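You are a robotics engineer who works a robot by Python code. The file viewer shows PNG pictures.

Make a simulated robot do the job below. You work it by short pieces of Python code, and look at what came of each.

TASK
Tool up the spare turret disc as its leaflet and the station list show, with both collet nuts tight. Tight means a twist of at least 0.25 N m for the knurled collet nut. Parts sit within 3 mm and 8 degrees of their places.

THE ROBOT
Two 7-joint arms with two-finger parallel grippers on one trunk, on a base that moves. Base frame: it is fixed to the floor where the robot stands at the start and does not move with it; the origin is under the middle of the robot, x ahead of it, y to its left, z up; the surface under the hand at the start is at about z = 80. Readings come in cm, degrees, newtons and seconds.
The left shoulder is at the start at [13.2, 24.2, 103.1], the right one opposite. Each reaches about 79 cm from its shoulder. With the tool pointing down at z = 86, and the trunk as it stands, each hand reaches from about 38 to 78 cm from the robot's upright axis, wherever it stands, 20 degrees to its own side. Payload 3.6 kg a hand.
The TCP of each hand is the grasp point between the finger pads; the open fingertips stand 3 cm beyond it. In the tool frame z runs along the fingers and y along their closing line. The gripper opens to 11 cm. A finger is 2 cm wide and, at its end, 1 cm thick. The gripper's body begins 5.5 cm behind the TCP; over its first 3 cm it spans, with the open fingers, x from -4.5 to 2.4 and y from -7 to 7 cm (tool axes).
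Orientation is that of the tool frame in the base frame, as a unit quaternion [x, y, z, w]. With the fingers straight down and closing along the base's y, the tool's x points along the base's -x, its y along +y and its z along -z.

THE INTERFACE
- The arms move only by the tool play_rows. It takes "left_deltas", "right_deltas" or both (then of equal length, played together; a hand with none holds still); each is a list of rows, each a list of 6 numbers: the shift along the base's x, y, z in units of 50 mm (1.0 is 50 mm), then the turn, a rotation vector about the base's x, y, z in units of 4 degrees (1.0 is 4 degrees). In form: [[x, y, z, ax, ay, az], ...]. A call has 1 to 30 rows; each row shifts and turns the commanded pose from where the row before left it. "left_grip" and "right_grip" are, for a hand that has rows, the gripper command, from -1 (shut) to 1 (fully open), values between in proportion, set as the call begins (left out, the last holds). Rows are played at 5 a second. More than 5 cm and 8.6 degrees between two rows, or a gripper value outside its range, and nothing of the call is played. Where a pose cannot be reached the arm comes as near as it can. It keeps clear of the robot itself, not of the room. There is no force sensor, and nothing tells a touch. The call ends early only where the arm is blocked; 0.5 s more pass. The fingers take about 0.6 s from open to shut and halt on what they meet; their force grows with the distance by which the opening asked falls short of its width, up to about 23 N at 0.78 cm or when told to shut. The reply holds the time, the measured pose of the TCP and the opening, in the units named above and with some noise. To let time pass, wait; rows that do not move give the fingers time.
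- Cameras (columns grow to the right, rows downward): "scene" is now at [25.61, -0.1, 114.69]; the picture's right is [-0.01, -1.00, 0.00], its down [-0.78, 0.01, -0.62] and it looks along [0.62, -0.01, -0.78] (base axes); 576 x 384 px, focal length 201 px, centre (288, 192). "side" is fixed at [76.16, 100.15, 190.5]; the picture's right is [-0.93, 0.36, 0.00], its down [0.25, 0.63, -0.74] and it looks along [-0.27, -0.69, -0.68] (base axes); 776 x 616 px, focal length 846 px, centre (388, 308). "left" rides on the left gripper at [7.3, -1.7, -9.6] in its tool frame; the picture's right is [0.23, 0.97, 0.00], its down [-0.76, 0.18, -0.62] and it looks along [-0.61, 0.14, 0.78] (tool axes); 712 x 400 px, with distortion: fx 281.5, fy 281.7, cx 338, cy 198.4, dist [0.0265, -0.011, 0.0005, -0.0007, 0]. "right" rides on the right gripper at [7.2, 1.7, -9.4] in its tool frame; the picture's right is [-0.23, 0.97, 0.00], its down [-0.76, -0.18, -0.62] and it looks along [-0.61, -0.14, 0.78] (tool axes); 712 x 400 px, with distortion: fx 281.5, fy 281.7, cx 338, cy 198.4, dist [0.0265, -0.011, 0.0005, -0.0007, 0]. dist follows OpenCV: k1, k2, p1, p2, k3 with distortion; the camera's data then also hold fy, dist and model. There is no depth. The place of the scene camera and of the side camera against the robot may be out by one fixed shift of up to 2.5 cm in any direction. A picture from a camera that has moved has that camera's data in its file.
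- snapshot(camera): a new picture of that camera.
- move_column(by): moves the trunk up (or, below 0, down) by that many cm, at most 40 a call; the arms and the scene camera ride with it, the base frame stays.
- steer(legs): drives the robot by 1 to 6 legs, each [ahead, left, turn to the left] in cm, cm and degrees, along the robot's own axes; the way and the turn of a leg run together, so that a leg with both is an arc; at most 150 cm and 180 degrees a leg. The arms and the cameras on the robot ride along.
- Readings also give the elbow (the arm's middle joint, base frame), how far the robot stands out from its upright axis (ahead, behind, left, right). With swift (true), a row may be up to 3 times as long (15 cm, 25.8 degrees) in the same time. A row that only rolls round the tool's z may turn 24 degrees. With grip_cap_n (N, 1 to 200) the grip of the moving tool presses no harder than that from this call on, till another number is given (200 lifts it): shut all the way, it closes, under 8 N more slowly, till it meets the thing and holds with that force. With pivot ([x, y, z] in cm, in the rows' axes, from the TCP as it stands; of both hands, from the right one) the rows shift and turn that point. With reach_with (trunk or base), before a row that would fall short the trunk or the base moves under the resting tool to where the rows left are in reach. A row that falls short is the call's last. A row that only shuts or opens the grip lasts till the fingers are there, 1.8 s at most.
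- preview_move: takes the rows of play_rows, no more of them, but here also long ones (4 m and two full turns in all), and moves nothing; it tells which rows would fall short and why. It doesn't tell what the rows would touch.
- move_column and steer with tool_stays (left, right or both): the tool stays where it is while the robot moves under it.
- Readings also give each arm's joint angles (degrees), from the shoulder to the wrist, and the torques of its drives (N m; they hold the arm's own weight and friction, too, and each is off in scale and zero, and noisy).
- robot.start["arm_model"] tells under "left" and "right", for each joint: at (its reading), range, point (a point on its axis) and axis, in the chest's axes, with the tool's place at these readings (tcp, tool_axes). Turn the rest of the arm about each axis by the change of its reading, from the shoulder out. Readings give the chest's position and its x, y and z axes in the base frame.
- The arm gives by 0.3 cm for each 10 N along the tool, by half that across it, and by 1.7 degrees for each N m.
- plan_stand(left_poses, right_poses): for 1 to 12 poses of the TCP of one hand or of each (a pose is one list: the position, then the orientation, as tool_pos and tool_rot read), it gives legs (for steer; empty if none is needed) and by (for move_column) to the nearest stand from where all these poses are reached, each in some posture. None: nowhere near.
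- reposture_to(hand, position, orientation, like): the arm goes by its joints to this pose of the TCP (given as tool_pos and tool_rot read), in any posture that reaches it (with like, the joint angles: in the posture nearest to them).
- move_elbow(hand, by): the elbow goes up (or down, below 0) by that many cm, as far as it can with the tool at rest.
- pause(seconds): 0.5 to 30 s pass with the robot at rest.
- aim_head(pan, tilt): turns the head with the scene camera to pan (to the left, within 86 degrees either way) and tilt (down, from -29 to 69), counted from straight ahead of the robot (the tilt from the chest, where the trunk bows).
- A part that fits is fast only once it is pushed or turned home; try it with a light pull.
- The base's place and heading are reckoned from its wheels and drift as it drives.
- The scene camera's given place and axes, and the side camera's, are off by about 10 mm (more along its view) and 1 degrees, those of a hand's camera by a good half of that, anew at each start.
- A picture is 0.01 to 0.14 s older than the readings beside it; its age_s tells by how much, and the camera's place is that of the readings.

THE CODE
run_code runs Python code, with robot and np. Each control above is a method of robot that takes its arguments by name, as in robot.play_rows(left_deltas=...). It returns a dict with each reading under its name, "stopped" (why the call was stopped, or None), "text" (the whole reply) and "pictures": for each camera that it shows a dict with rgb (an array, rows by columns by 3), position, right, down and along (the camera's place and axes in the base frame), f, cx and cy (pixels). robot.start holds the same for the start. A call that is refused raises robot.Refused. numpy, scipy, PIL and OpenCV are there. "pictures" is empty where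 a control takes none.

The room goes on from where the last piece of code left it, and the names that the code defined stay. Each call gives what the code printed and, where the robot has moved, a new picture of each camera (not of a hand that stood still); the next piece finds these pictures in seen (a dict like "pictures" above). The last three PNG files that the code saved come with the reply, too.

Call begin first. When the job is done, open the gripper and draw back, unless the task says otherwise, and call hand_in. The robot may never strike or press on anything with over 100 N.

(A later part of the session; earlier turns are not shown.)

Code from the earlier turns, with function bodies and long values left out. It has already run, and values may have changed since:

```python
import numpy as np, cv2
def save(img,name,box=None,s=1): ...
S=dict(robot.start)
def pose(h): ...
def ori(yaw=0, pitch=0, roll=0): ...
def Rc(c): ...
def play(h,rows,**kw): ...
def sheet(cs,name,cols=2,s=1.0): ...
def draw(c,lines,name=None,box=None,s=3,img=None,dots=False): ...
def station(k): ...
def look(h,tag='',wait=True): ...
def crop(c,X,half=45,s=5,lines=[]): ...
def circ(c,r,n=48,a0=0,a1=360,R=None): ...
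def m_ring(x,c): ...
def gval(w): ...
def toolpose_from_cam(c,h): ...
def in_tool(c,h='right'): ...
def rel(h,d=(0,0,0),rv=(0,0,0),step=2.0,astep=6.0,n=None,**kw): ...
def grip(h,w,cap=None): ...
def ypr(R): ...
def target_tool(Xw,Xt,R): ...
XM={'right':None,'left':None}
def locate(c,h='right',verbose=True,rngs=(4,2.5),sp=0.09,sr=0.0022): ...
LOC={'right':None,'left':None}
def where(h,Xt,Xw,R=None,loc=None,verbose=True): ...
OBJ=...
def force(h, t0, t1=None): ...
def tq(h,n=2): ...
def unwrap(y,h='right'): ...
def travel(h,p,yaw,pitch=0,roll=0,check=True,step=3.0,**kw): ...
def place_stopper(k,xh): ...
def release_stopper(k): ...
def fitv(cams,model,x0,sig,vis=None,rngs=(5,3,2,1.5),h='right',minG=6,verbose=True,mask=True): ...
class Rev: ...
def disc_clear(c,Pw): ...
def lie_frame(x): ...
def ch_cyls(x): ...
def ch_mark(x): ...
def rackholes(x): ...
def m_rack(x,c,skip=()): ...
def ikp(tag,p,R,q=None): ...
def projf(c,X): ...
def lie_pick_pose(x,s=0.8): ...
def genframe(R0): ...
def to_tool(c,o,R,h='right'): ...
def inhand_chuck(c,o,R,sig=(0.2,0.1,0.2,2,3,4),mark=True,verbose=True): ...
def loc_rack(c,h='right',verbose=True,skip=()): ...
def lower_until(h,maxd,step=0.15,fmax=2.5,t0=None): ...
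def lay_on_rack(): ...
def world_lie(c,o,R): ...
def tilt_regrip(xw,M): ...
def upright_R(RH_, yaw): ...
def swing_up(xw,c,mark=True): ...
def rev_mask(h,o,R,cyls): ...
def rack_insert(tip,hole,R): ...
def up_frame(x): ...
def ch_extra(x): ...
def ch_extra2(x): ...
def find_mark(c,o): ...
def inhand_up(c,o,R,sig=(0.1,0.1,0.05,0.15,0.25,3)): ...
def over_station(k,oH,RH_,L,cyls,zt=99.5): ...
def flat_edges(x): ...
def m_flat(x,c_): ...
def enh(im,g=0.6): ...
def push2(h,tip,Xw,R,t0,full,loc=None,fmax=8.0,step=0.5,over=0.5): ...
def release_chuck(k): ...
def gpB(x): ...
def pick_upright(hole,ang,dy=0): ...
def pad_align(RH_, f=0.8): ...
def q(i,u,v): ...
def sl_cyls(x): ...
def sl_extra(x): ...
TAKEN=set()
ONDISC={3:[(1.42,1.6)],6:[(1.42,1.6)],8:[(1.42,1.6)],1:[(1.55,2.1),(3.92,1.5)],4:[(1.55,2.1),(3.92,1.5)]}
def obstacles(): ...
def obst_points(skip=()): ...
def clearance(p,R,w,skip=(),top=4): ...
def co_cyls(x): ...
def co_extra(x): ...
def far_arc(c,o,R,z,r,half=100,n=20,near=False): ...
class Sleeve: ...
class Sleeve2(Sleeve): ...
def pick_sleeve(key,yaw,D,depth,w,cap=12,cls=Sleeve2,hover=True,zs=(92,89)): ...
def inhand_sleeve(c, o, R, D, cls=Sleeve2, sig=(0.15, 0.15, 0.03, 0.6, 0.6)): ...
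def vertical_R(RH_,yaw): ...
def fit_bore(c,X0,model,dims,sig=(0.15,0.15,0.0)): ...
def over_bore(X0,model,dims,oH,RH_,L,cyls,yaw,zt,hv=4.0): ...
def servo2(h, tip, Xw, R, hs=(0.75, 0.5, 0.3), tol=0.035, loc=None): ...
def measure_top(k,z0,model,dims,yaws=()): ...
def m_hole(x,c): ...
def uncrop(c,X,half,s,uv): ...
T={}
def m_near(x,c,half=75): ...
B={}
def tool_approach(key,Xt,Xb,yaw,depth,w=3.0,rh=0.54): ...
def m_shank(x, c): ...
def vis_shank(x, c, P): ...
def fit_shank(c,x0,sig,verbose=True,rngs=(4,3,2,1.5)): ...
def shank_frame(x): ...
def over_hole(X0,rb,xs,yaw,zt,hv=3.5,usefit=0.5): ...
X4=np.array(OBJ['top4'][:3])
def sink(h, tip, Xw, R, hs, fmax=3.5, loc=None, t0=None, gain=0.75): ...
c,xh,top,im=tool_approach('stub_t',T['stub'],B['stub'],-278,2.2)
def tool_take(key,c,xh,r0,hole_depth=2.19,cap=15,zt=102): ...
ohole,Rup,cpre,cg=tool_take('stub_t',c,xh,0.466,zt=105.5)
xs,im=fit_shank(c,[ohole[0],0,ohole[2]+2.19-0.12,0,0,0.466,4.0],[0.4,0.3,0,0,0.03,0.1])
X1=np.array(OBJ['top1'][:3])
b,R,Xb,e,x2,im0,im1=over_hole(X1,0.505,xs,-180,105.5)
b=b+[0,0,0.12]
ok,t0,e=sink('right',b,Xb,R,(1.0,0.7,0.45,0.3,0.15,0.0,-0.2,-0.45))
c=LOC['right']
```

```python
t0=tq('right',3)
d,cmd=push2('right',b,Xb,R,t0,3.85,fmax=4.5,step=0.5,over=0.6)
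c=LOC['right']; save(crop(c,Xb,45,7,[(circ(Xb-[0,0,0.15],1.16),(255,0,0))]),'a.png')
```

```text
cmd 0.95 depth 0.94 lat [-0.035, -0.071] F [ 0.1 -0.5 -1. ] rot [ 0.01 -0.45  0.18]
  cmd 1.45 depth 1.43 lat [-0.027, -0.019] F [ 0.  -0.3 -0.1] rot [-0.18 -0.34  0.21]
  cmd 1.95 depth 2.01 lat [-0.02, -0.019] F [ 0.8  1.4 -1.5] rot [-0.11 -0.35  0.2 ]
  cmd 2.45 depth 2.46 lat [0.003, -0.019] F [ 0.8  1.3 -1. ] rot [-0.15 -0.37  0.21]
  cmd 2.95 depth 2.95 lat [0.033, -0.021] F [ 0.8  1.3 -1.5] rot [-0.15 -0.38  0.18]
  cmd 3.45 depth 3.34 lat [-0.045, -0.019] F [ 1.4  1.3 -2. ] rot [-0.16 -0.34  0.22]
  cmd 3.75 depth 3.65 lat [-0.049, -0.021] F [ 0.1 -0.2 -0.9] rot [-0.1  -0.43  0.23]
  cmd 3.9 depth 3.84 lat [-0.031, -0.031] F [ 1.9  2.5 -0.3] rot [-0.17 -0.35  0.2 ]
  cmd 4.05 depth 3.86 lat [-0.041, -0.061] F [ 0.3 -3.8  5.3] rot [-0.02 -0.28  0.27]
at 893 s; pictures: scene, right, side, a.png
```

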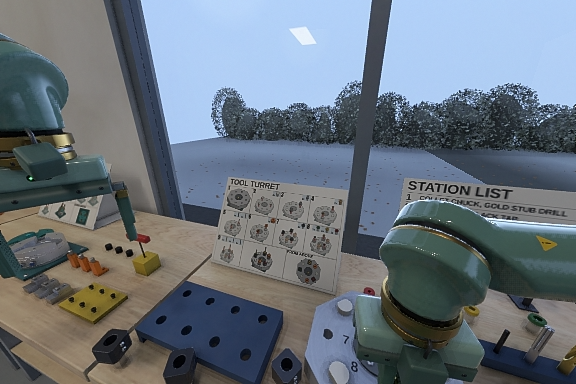

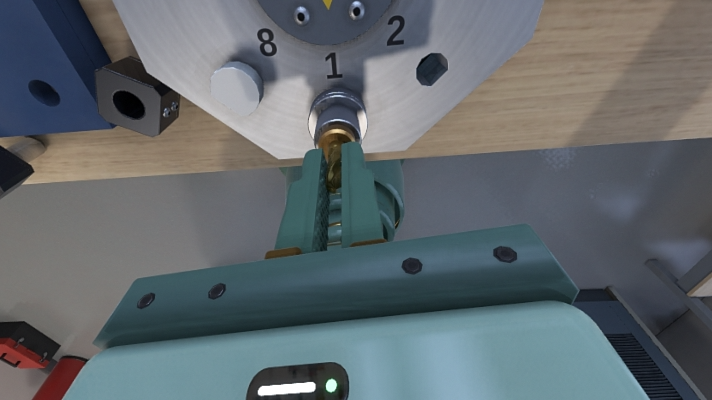

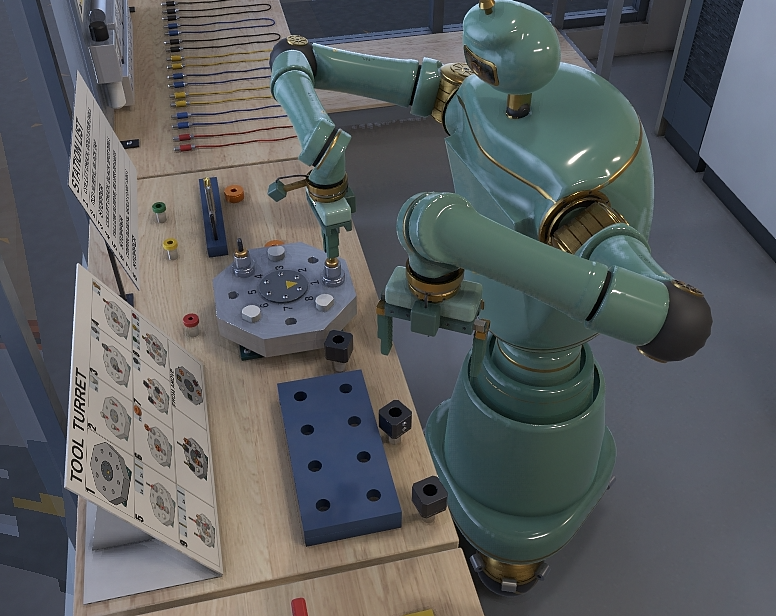

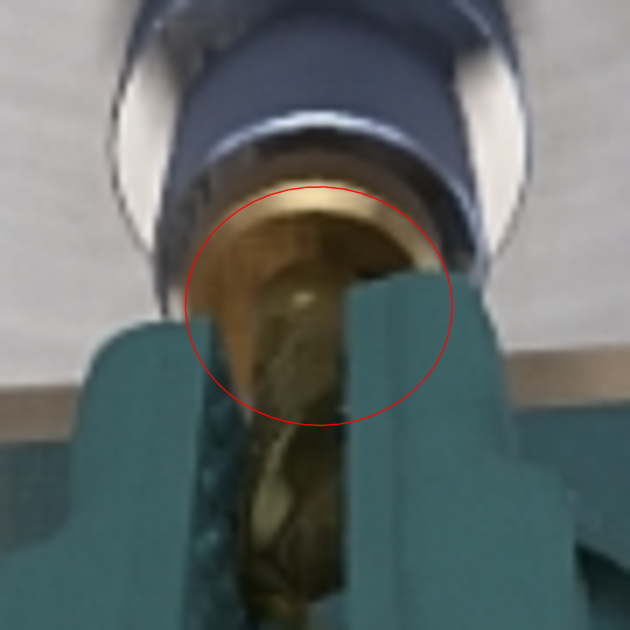

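```python
rel('right',[0,0,0.15]); grip('right',3.5); XM['right']=None
rel('right',[0,0,4.0],step=1.0); c=locate(look('right'),verbose=False)
im0=crop(c,Xb+[0,0,1.5],45,7,[([Xb+[0,0,4.0]],(0,255,0))])
ONDISC[1]=[(1.55,2.1),(3.92,1.5),(4.8,1.16),(9.0,0.5)]
rel('right',[0,0,105-pose('right')[0][2]])
n1=np.array(OBJ['nut1'][:3])
for yaw in (-90,-135,-180,-225,-250,-270,-290): print(yaw,clearance([n1[0],n1[1],83.35],ori(yaw),6,('nut1',),3))
travel('right',[44,-30,105],-230,grip=gval(6))
travel('right',[n1[0],n1[1],97],-270)
c=look('right'); xn=fitv([c],m_ring,np.r_[n1[:2],81.8,0.7,2.03],[0.5,0.5,0,0.2,0.2],rngs=(7,5,3,1.5))
sheet([im0,crop(c,xn[:3],45,7,[(l,(0,255,0)) for l in m_ring(xn,c)])],'a.png')
```

```text
-90 [(1.5, 'st3_0', 'cam'), (2.04, 'st4_0', 'cam'), (2.11, 'st4_1', 'cam')]
-135 [(1.52, 'disc', 'body'), (1.94, 'st4_0', 'cam'), (1.94, 'st4_1', 'cam')]
-180 [(1.19, 'st3_0', 'body'), (1.42, 'disc', 'body'), (1.74, 'tap_t', 'cam')]
-225 [(0.19, 'st3_0', 'body'), (1.42, 'disc', 'body'), (2.56, 'tap_t', 'cam')]
-250 [(1.42, 'disc', 'body'), (2.6, 'st3_0', 'body'), (3.94, 'st4_0', 'body')]
-270 [(2.1, 'disc', 'body'), (3.79, 'st3_0', 'body'), (4.52, 'tap_t', 'body')]
-290 [(1.91, 'disc', 'body'), (3.8, 'st3_0', 'body'), (4.56, 'tap_t', 'body')]
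right t 898.9 pos [ 43.91 -29.85 105.39] ypr [130.1  -0.1  -0. ] w 6.01 J [128.4, 55.6, -92.9, 116.6, -112.3, 123.6, 69.5] stop None
right t 900.6 pos [ 47.85 -33.22  96.53] ypr [89.8 -0.2  0.5] w 6.01 J [113.4, 58.7, -92.6, 112.2, -120.8, 115.2, 105.9] stop None
fit [47.653, -33.299, 81.8, 0.701, 2.057] n [80] mad 0.146
at 901 s; pictures: scene, right, side, a.png
```

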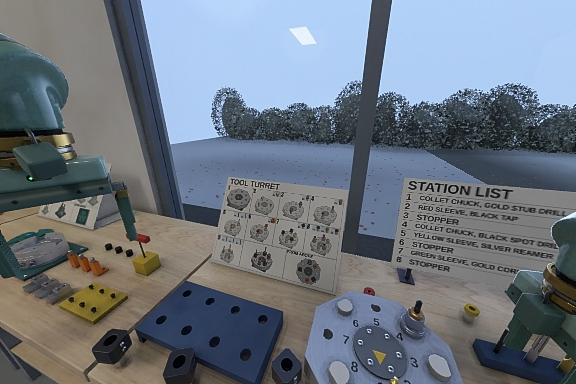

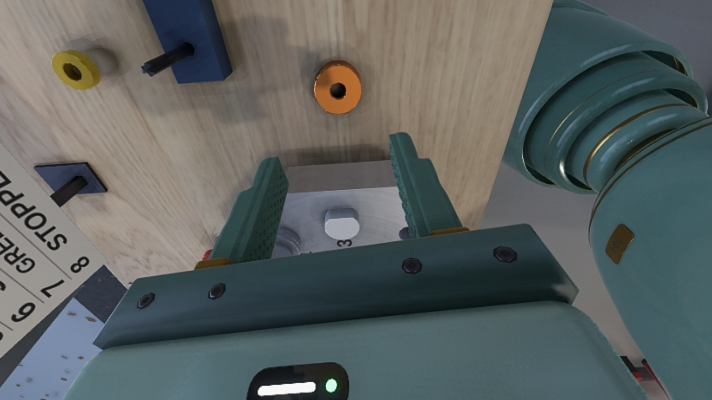

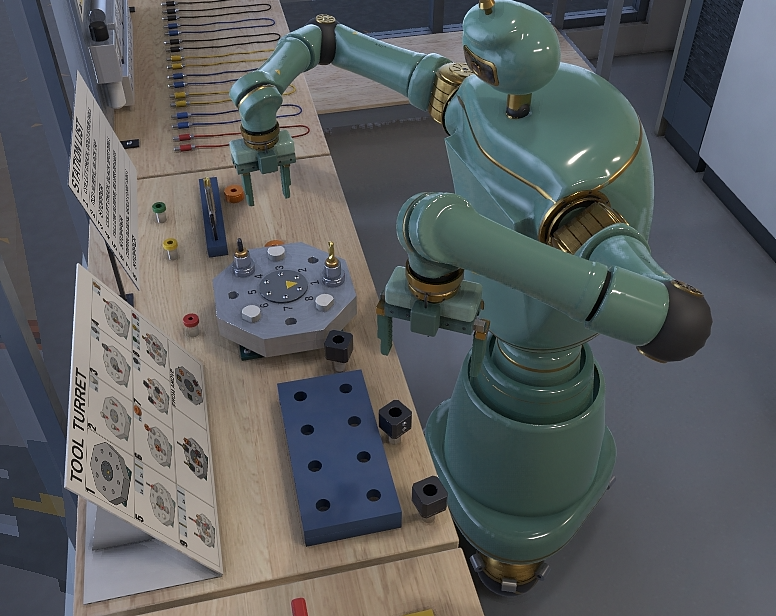

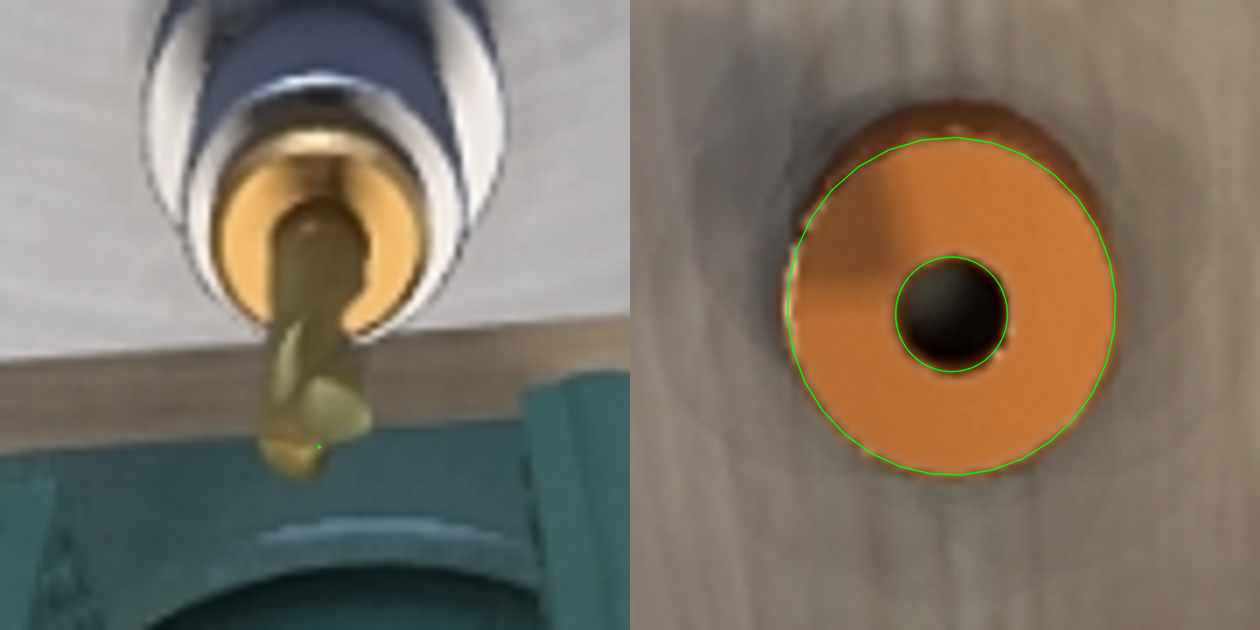

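```python
def m_nut(x,c):
    # top centre, bore r, top R, height, outer R
    return [circ(x[:3],x[3]),circ(x[:3],x[4],40)]+m_near(np.r_[x[0],x[1],x[2]-x[5],x[6]],c,55)
def nut_approach(xn,yaw,w=5.6,depth=1.4):
    R=ori(yaw); cs=[look('right')]; x=np.array(xn,float)
    for dz in (6,3,1.3,0):
        c=cs[-1]; pe,Re=toolpose_from_cam(c,'right'); rv=np.degrees((R*Re.inv()).as_rotvec())
        rel('right',np.r_[x[:2],xn[2]-depth+3+dz]-pe,rv if (dz>1 and np.linalg.norm(rv)>0.25) else (0,0,0),step=0.7 if dz<5 else 1.5,grip=gval(w))
        cs.append(look('right')); x=fitv(cs[-1:],m_nut,x,[0.3,0.3],rngs=(3,2,1.5),verbose=False)
    return cs,x
cs,x=nut_approach(np.r_[xn[:3],0.7,2.05,1.85,2.1],-270)
xa=fitv(cs,m_nut,x,[0.3,0.3,0.3,0.1,0.1,0.3,0.1],rngs=(3,2,1.5))
c=cs[-1]; x=fitv([c],m_nut,xa,[0.3,0.3],rngs=(3,2,1.5)); print(to_tool(c,x[:3],np.eye(3)))
save(draw(c,[(l,(0,255,0)) for l in m_nut(x,c)],None,(270,95,405,230),6,dots=True),'a.png')
```

```text
fit [47.657, -33.269, 81.746, 0.691, 2.067, 1.839, 2.085] n [104, 103, 101, 103, 97] mad 0.268
fit [47.601, -33.251, 81.746, 0.691, 2.067, 1.839, 2.085] n [102] mad 0.152
(array([-0.03, -0.04,  1.69]), array([[-0., -1., -0.],
       [-1.,  0.,  0.],
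       [-0.,  0., -1.]]))
at 908 s; pictures: scene, right, side, a.png
```

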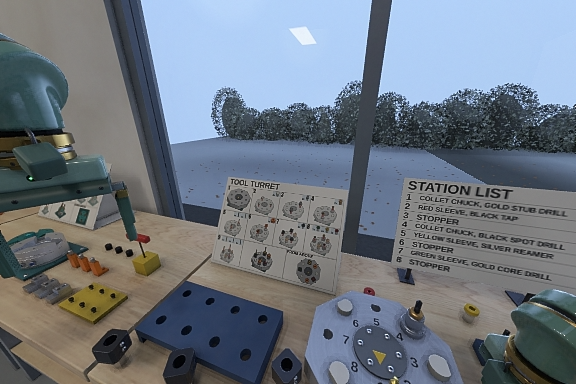

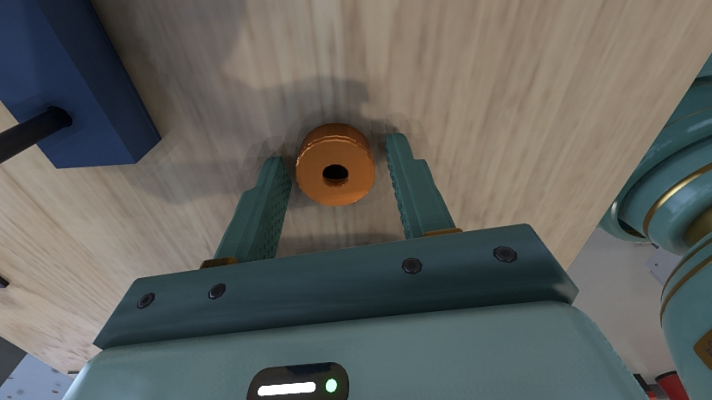

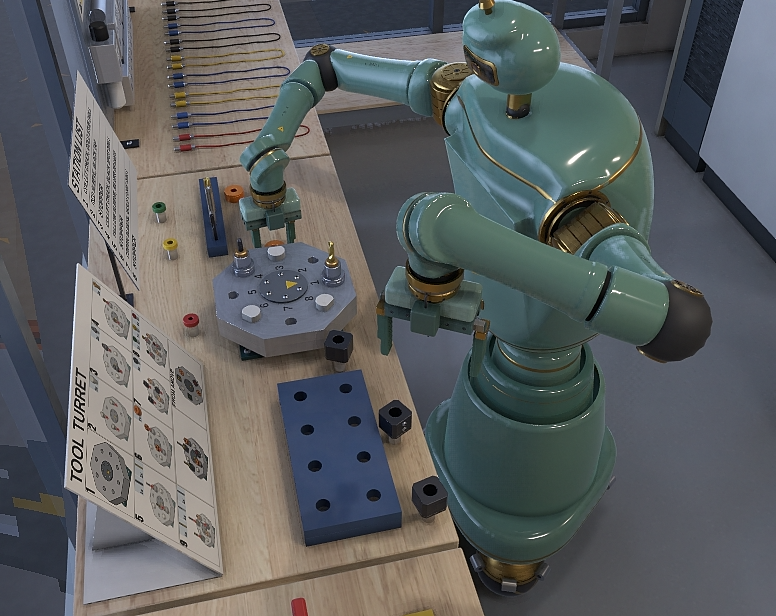

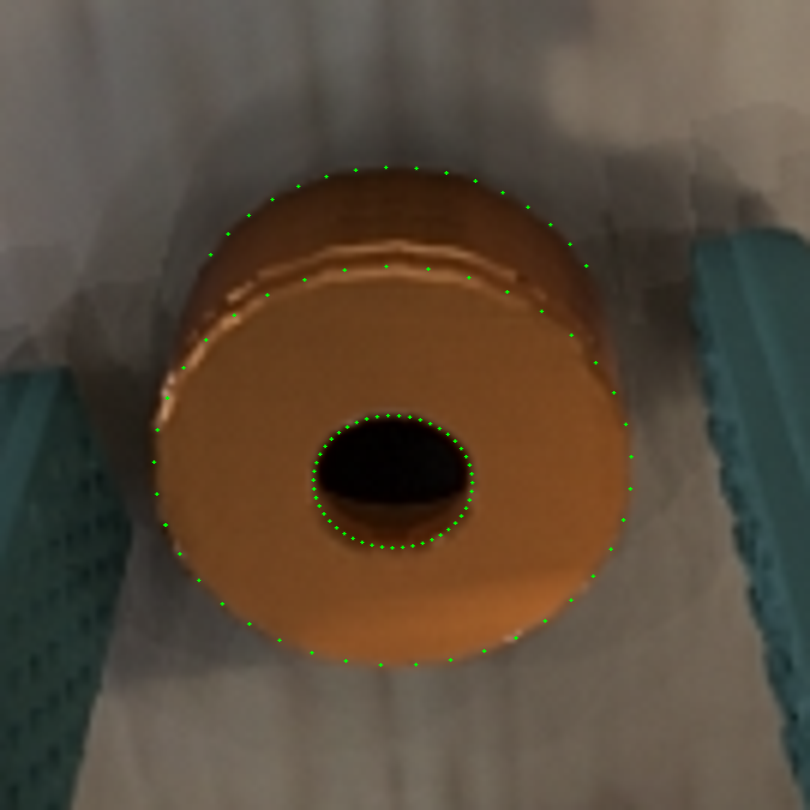

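```python
NUT=xa[3:].copy(); oN=to_tool(c,x[:3],np.eye(3))[0]; uN=to_tool(c,x[:3],np.eye(3))[1][:,2]; print(uN)
print('w',grip('right',0,cap=200)); TAKEN.add('nut1')
rel('right',[0,0,1.5],step=0.5)
def m_nutT(x,c):
    # nut in the tool frame: top centre, slopes, dims
    u=np.array([x[3],x[4],1.]); u/=np.linalg.norm(u); e1=np.array([1.,0,0])-u*u[0]; e1/=np.linalg.norm(e1); e2=np.cross(u,e1)
    f=lambda o,r,t: o+r*(np.outer(np.cos(t),e1)+np.outer(np.sin(t),e2))
    o=np.array(x[:3]); rd=np.radians
    return [f(o,NUT[0],rd(np.linspace(0,352,45))),f(o,NUT[1],rd(np.linspace(115,245,20))),f(o+u*NUT[2],NUT[3],rd(np.linspace(-35,60,16)))]
def nut_inhand(c,x0,sig=(0.15,0.15,0.08,0.01,0.005)):
    ct=in_tool(c); x=fitv([ct],m_nutT,x0,sig,rngs=(3,2,1.5),mask=False)
    return x,draw(ct,[(l,(0,255,0)) for l in m_nutT(x,ct)],None,(280,105,395,220),6,dots=True)
c=look('right'); xN,im=nut_inhand(c,np.r_[oN,0,0])
rel('right',[0,0,103.5-pose('right')[0][2]],step=1.5)
save(im,'a.png')
for yaw in (15,0,-20): 
    print(yaw, ikp('right',np.r_[X4[:2],95],ori(yaw)) if 'ikp' in globals() else None)
```

```text
[-0.  0. -1.]
w 4.14
fit [-0.026, -0.023, 1.662, -0.009, -0.004] n [76] mad 0.091
right [ 122.   31. -111.   89. -102.   95. -170.] err 0.0 margin 2 elbow [ 37.15 -43.03 118.33] wrist [ 56.15 -21.63 113.99]
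15 [ 122.31   30.6  -111.04   88.84 -102.05   95.44 -169.79]
right [ 121.   31. -109.   89. -104.   97. -155.] err 0.0 margin 17 elbow [ 37.23 -43.2  117.78] wrist [ 56.15 -21.63 113.99]
0 [ 121.     31.01 -109.07   88.84 -104.02   97.07 -155.13]
right [ 119.   31. -107.   89. -106.   99. -136.] err 0.0 margin 36 elbow [ 37.31 -43.38 117.14] wrist [ 56.15 -21.63 113.99]
-20 [ 119.49   31.43 -106.79   88.83 -106.3    98.96 -135.58]
at 914 s; pictures: scene, right, side, a.png
```

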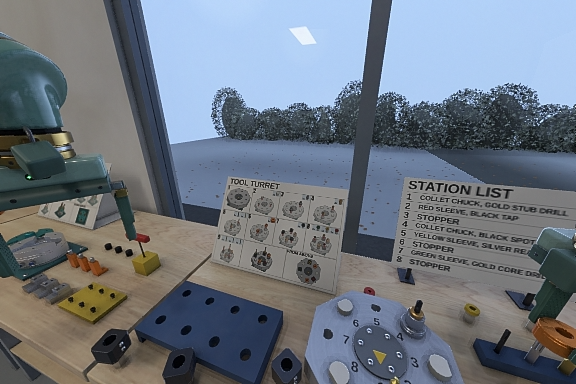

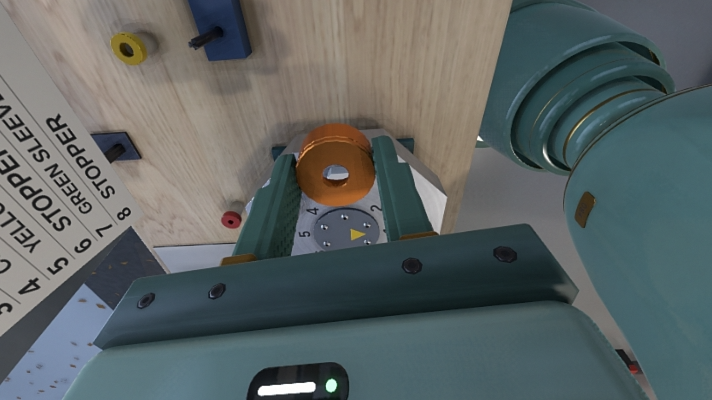

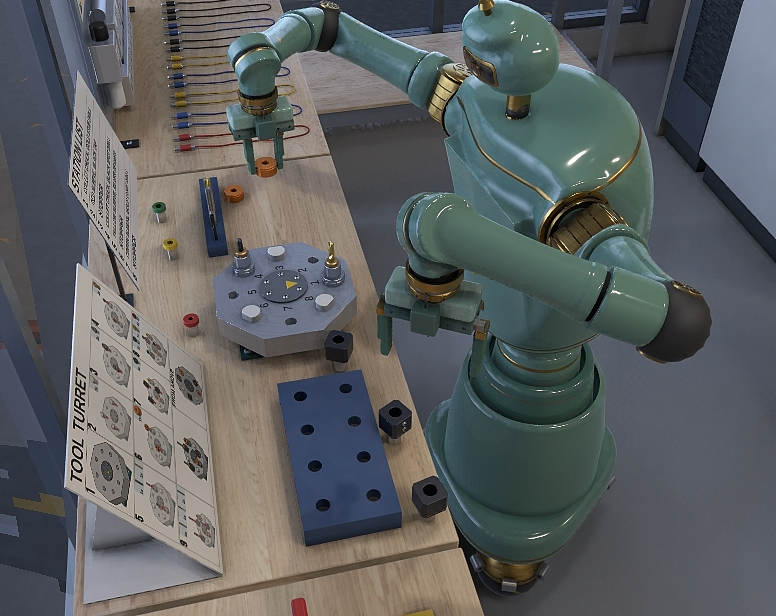

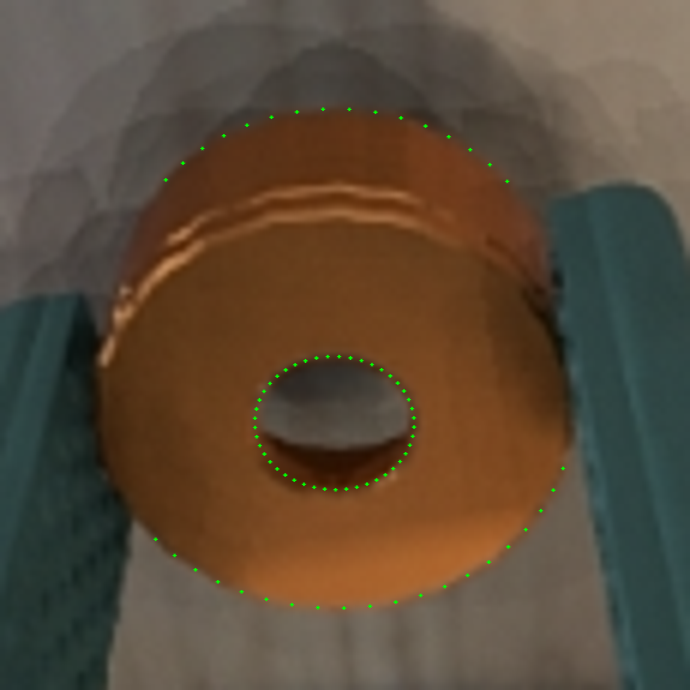

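```python
def nut_frame(x):
    u=-np.array([x[3],x[4],1.]); u/=np.linalg.norm(u); xa=np.array([1.,0,0])-u*u[0]; xa/=np.linalg.norm(xa)
    return np.array(x[:3]),np.c_[xa,np.cross(u,xa),u]
xN[3:5]*=0.5
oN,RN=nut_frame(xN); XM['right']=rev_mask('right',oN,RN,[(-NUT[2],0,2.15)])
yawN=-10; R=vertical_R(RN,yawN); y_,p_,r_=ypr(R)
A4=station(4)+[0.01,0.02,0]
pp=target_tool(A4,oN,R); pp[2]=103.5
travel('right',[52,-30,103.5],-140)
travel('right',pp,y_,p_,r_)
e,rv=where('right',oN,A4+[0,0,11],R); rel('right',e,rv if np.linalg.norm(rv)>0.3 else (0,0,0),step=0.8)
e,rv=where('right',oN,A4+[0,0,9.6],R); rel('right',e,step=0.5)
e,rv=where('right',oN,A4+[0,0,9.6],R)
c=LOC['right']; im0=crop(c,A4+[0,0,7],60,6,[([A4+[0,0,7.7]],(0,255,0))])
ok,t0,e=sink('right',oN,A4,R,(8.9,8.3,7.7,7.2,6.8,6.5,6.25))
c=LOC['right']; sheet([im0,crop(c,A4+[0,0,6],60,6,[])],'a.png')
```

```text
right t 918.3 pos [ 52.07 -30.16 103.33] ypr [-140.    -0.2    0.3] w 4.14 J [128.2, 47.1, -103.2, 98.6, -110.1, 113.5, -27.2] stop None
right t 922.6 pos [ 55.94 -21.64 103.48] ypr [-10.1  -0.1  -0. ] w 4.14 J [129.4, 29.5, -108.3, 84.7, -100.7, 106.6, -152.4] stop None
  need [0.105, -0.048, -3.348] rot [0.15 0.   0.09] tq [16.92, -1.21, 9.81, -2.0, -0.08, -0.01, 0.08]
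  need [0.078, 0.016, -1.538] rot [0.2  0.12 0.14] tq [17.6, -0.96, 10.03, -2.05, -0.02, 0.03, -0.01]
  need [-0.034, -0.061, 0.179] rot [0.15 0.09 0.09] tq [18.02, -0.44, 9.96, -1.73, 0.01, -0.03, 0.03]
  h 8.91 lat [-0.033, 0.065] F [-1.1 -1.3  0.2] rot [0.18 0.12 0.13]
  h 8.32 lat [-0.002, -0.048] F [-0.7 -0.7  0.1] rot [0.14 0.12 0.13]
  h 7.85 lat [-0.035, 0.002] F [ 0.2 -0.1 -0.9] rot [0.18 0.15 0.13]
  h 7.2 lat [0.196, -0.021] F [ 0.4 -0.2 -0.9] rot [0.22 0.06 0.17]
  h 6.77 lat [0.045, -0.025] F [-0.2  0.1 -0.3] rot [0.17 0.13 0.15]
  h 6.5 lat [-0.105, 0.072] F [ 0.9  0.7 -0.9] rot [0.12 0.13 0.12]
  h 6.3 lat [-0.047, -0.016] F [ 1.1  0.6 -0.9] rot [0.1  0.17 0.12]
at 941 s; pictures: scene, right, side, a.png
```

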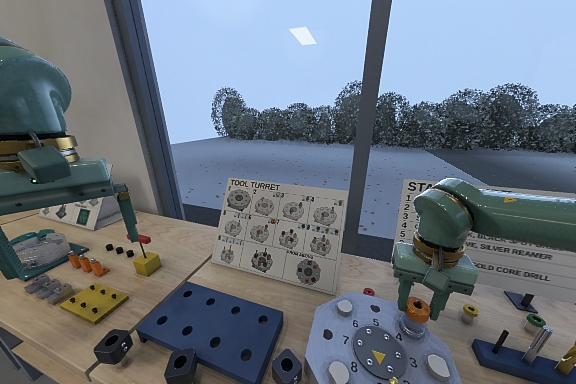

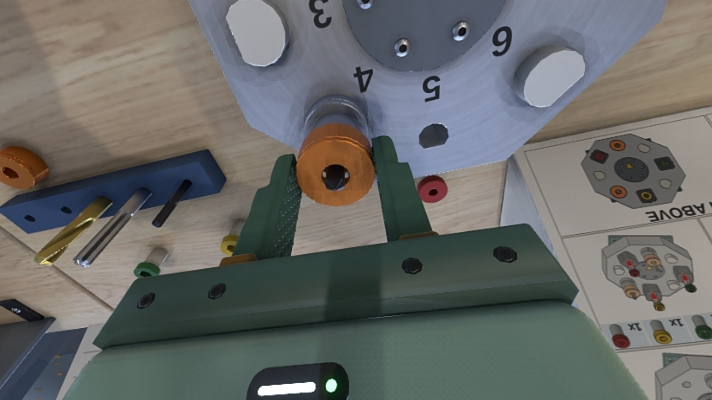

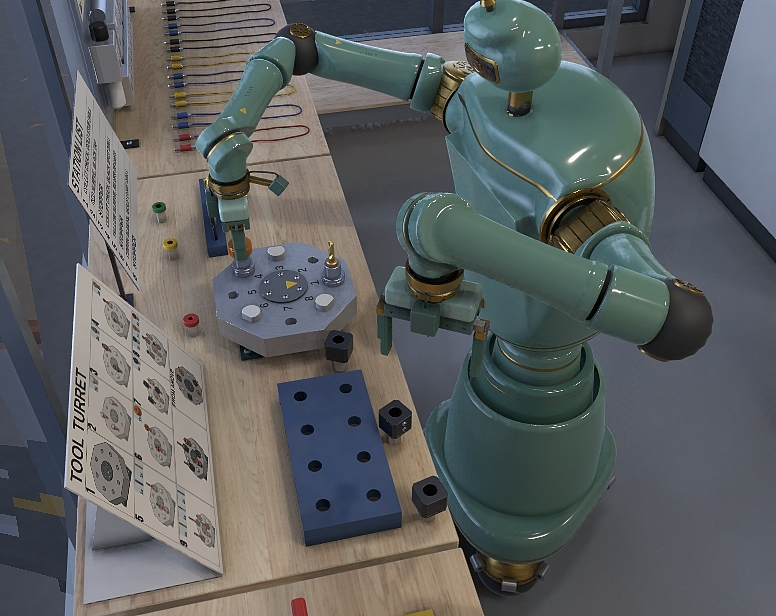

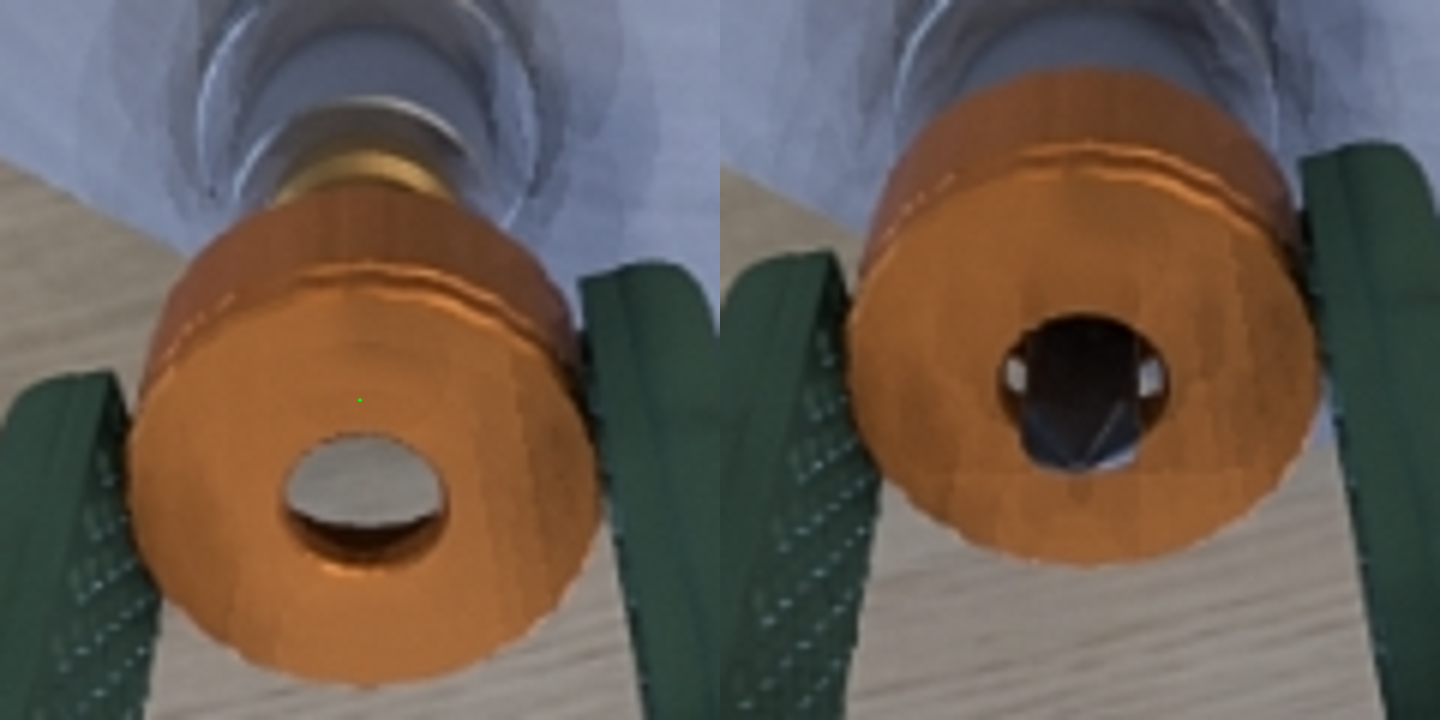

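```python
t0=tq('right',3)
ok,t0,e=sink('right',oN,A4,R,(6.1,5.95,5.8,5.65,5.5,5.35,5.2),t0=t0,gain=0.5,fmax=3.0)
c=LOC['right']; save(crop(c,A4+[0,0,5.5],60,6,[]),'a.png'); print(t0,S['right_joint torques'])
```

```text
h 6.16 lat [0.003, -0.007] F [-0.  -0.4  0.1] rot [0.15 0.14 0.15]
  h 5.92 lat [0.069, 0.007] F [-1.  -0.5  0.4] rot [0.16 0.11 0.13]
  h 5.71 lat [0.015, 0.01] F [-2.6 -1.7  1.7] rot [0.16 0.15 0.16]
  h 5.7 lat [0.014, 0.01] F [-1.4  0.2  2.8] rot [0.16 0.15 0.17]
  h 5.69 lat [0.017, 0.025] F [-1.8  2.   7.3] rot [0.01 0.19 0.11]
TOUCH
[17.92 -0.58 10.05 -1.44 -0.01 -0.01  0.04] [14.87, 0.2, 7.19, -1.74, -0.42, -0.16, 0.0]
at 950 s; pictures: scene, right, side, a.png
```

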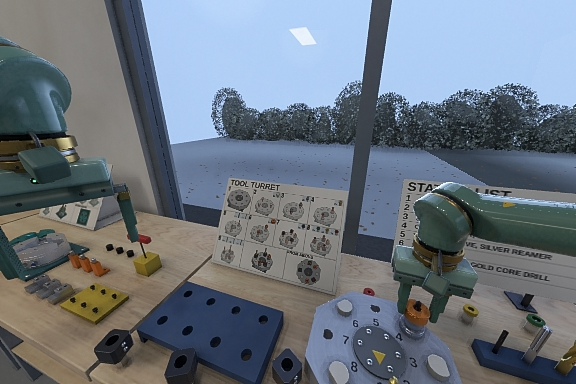

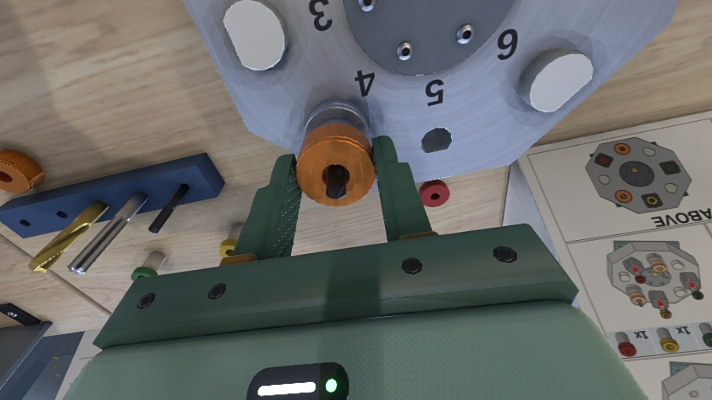

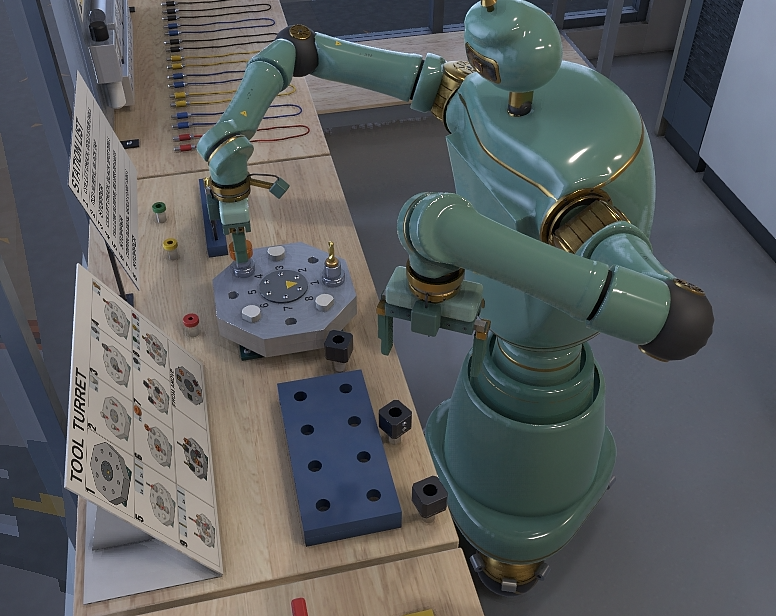

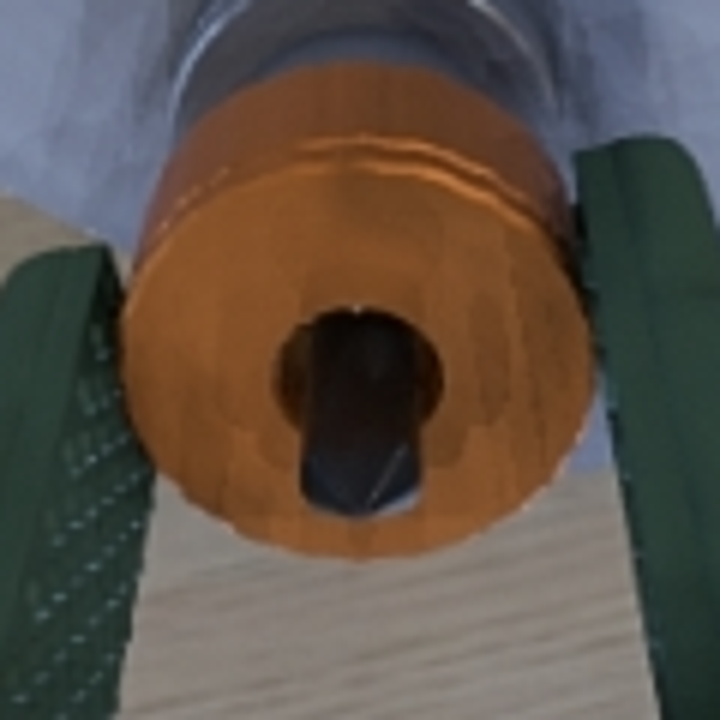

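```python
def yawnow(): return unwrap(ypr(pose('right')[1])[0],'right')
def turn(deg,dz=0.0,lat=(0,0),oN_=None,astep=5.0):
    Re=pose('right')[1]; pv=Re.apply(oN if oN_ is None else oN_)
    n=int(np.ceil(abs(deg)/astep))
    return play('right',[[lat[0]/n/5,lat[1]/n/5,dz/n/5,0,0,deg/n/4]]*n,pivot=[float(v) for v in pv])
def nutlog(A,t0):
    e,_=where('right',oN,A,None,verbose=False); t=tq('right',2); F=force('right',t0,t)
    print(' yaw',round(yawnow(),1),'h',round(-e[2],3),'lat',np.round(e[:2],2).tolist(),'F',np.round(F,1),'J567',np.round(t[4:],2),'w',S['right_width'],'J7',S['right_joint angles'][6])
    return e,t
T0=t0.copy()
for i in range(5):
    turn(-20); e,t=nutlog(A4,T0)
    if abs(t[6]-T0[6])>0.25: break
c=LOC['right']; save(crop(c,A4+[0,0,5.5],60,6,[]),'a.png')
```

```text
yaw -29.9 h 5.694 lat [0.0, 0.02] F [-1.   2.1  5.9] J567 [-0.31 -0.24  0.07] w 4.14 J7 -125.6
 yaw -50.0 h 5.679 lat [-0.0, 0.0] F [-0.3 -1.2  6.3] J567 [-0.06 -0.34  0.06] w 4.14 J7 -105.5
 yaw -70.0 h 5.666 lat [-0.01, 0.0] F [-1.2 -0.7  6.4] J567 [-0.15 -0.27  0.04] w 4.14 J7 -85.9
 yaw -89.7 h 5.647 lat [-0.02, 0.01] F [0.5 2.7 6.5] J567 [-0.36 -0.2   0.06] w 4.14 J7 -66.4
 yaw -110.0 h 5.648 lat [-0.03, 0.0] F [-1.2 -1.1  4.3] J567 [-0.18 -0.32  0.06] w 4.14 J7 -46.5
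at 961 s; pictures: scene, right, side, a.png
```

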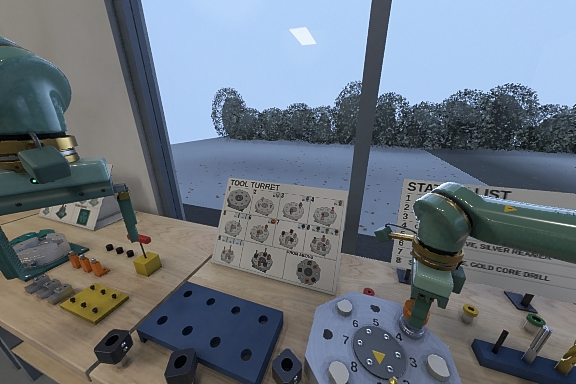

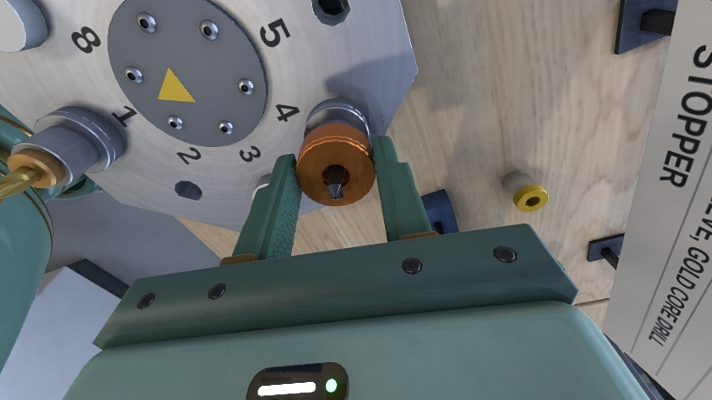

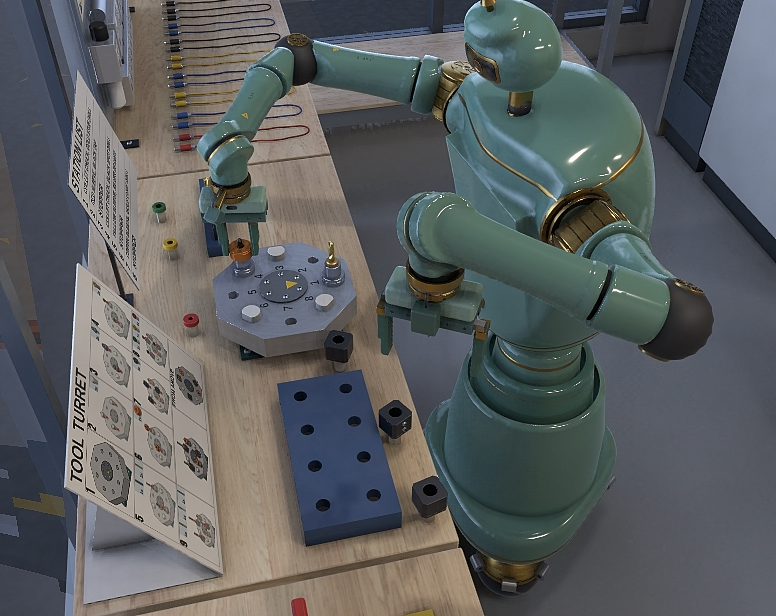

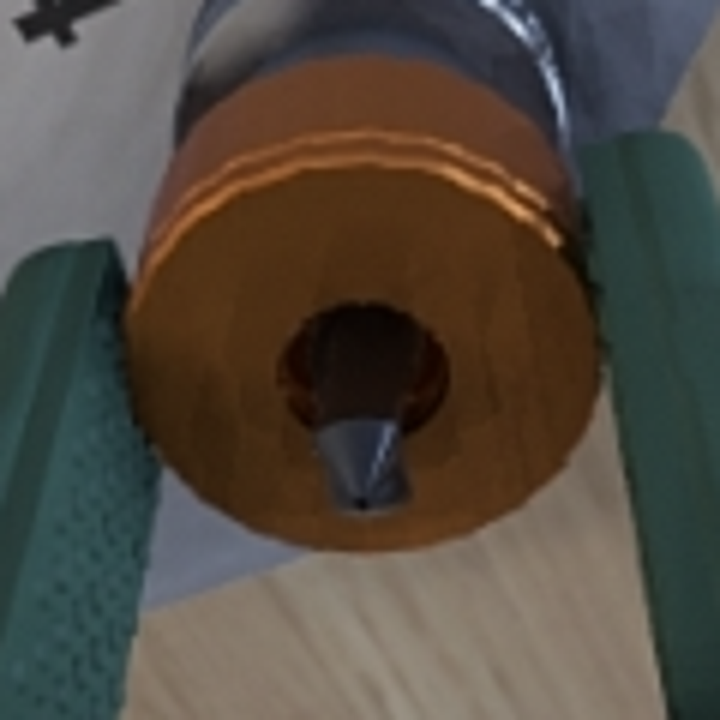

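```python
pz=pose('right')[0]
print([(y,clearance(pz,ori(y),6,('st4_0','st4_1','st4_2','st4_3'),2)) for y in range(-130,-301,-30)])
for i in range(9):
    turn(-20,dz=-0.011); e,t=nutlog(A4,T0)
    if abs(t[6]-T0[6])>0.2 or S['stopped']: break
c=LOC['right']; save(crop(c,A4+[0,0,5.5],60,6,[]),'a.png')
```

```text
[(-130, [(3.67, 'hub', 'tip-'), (4.15, 'st3_0', 'tip-')]), (-160, [(3.67, 'hub', 'tip-'), (4.26, 'disc', 'tip+')]), (-190, [(4.04, 'hub', 'tip-'), (4.26, 'disc', 'tip+')]), (-220, [(3.41, 'st3_0', 'tip+'), (4.26, 'disc', 'tip+')]), (-250, [(3.15, 'st3_0', 'tip+'), (4.26, 'disc', 'tip+')]), (-280, [(3.17, 'st3_0', 'tip+'), (3.95, 'hub', 'tip+')])]
 yaw -129.8 h 5.671 lat [-0.04, 0.02] F [ 0.6 -0.1  3.7] J567 [-0.17 -0.24  0.06] w 4.14 J7 -27.0
 yaw -149.9 h 5.629 lat [-0.01, 0.07] F [3.4 1.1 2.2] J567 [0.12 0.25 0.02] w 4.14 J7 -7.6
 yaw -170.0 h 5.633 lat [0.01, 0.07] F [2.6 3.  3.4] J567 [-0.32 -0.12  0.06] w 4.14 J7 11.8
 yaw -189.9 h 5.627 lat [0.01, 0.06] F [5.9 0.6 1.3] J567 [0.17 0.16 0.05] w 4.14 J7 31.2
 yaw -209.9 h 5.629 lat [0.02, 0.05] F [ 6.5  1.9 -2.1] J567 [0.05 0.2  0.02] w 4.14 J7 50.4
 yaw -230.1 h 5.627 lat [0.02, 0.06] F [7.  5.3 1.4] J567 [-0.36 -0.04  0.04] w 4.14 J7 69.4
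 yaw -250.0 h 5.579 lat [0.03, 0.04] F [9.9 3.6 0.3] J567 [ 0.11  0.22 -0.  ] w 4.14 J7 88.5
 yaw -270.2 h 5.607 lat [0.03, 0.03] F [10.4  3.1  0.2] J567 [0.19 0.28 0.02] w 4.14 J7 107.2
 yaw -290.1 h 5.573 lat [0.03, 0.01] F [10.3  2.9  0.9] J567 [-0.11 -0.21  0.06] w 4.14 J7 125.9
at 980 s; pictures: scene, right, side, a.png
```

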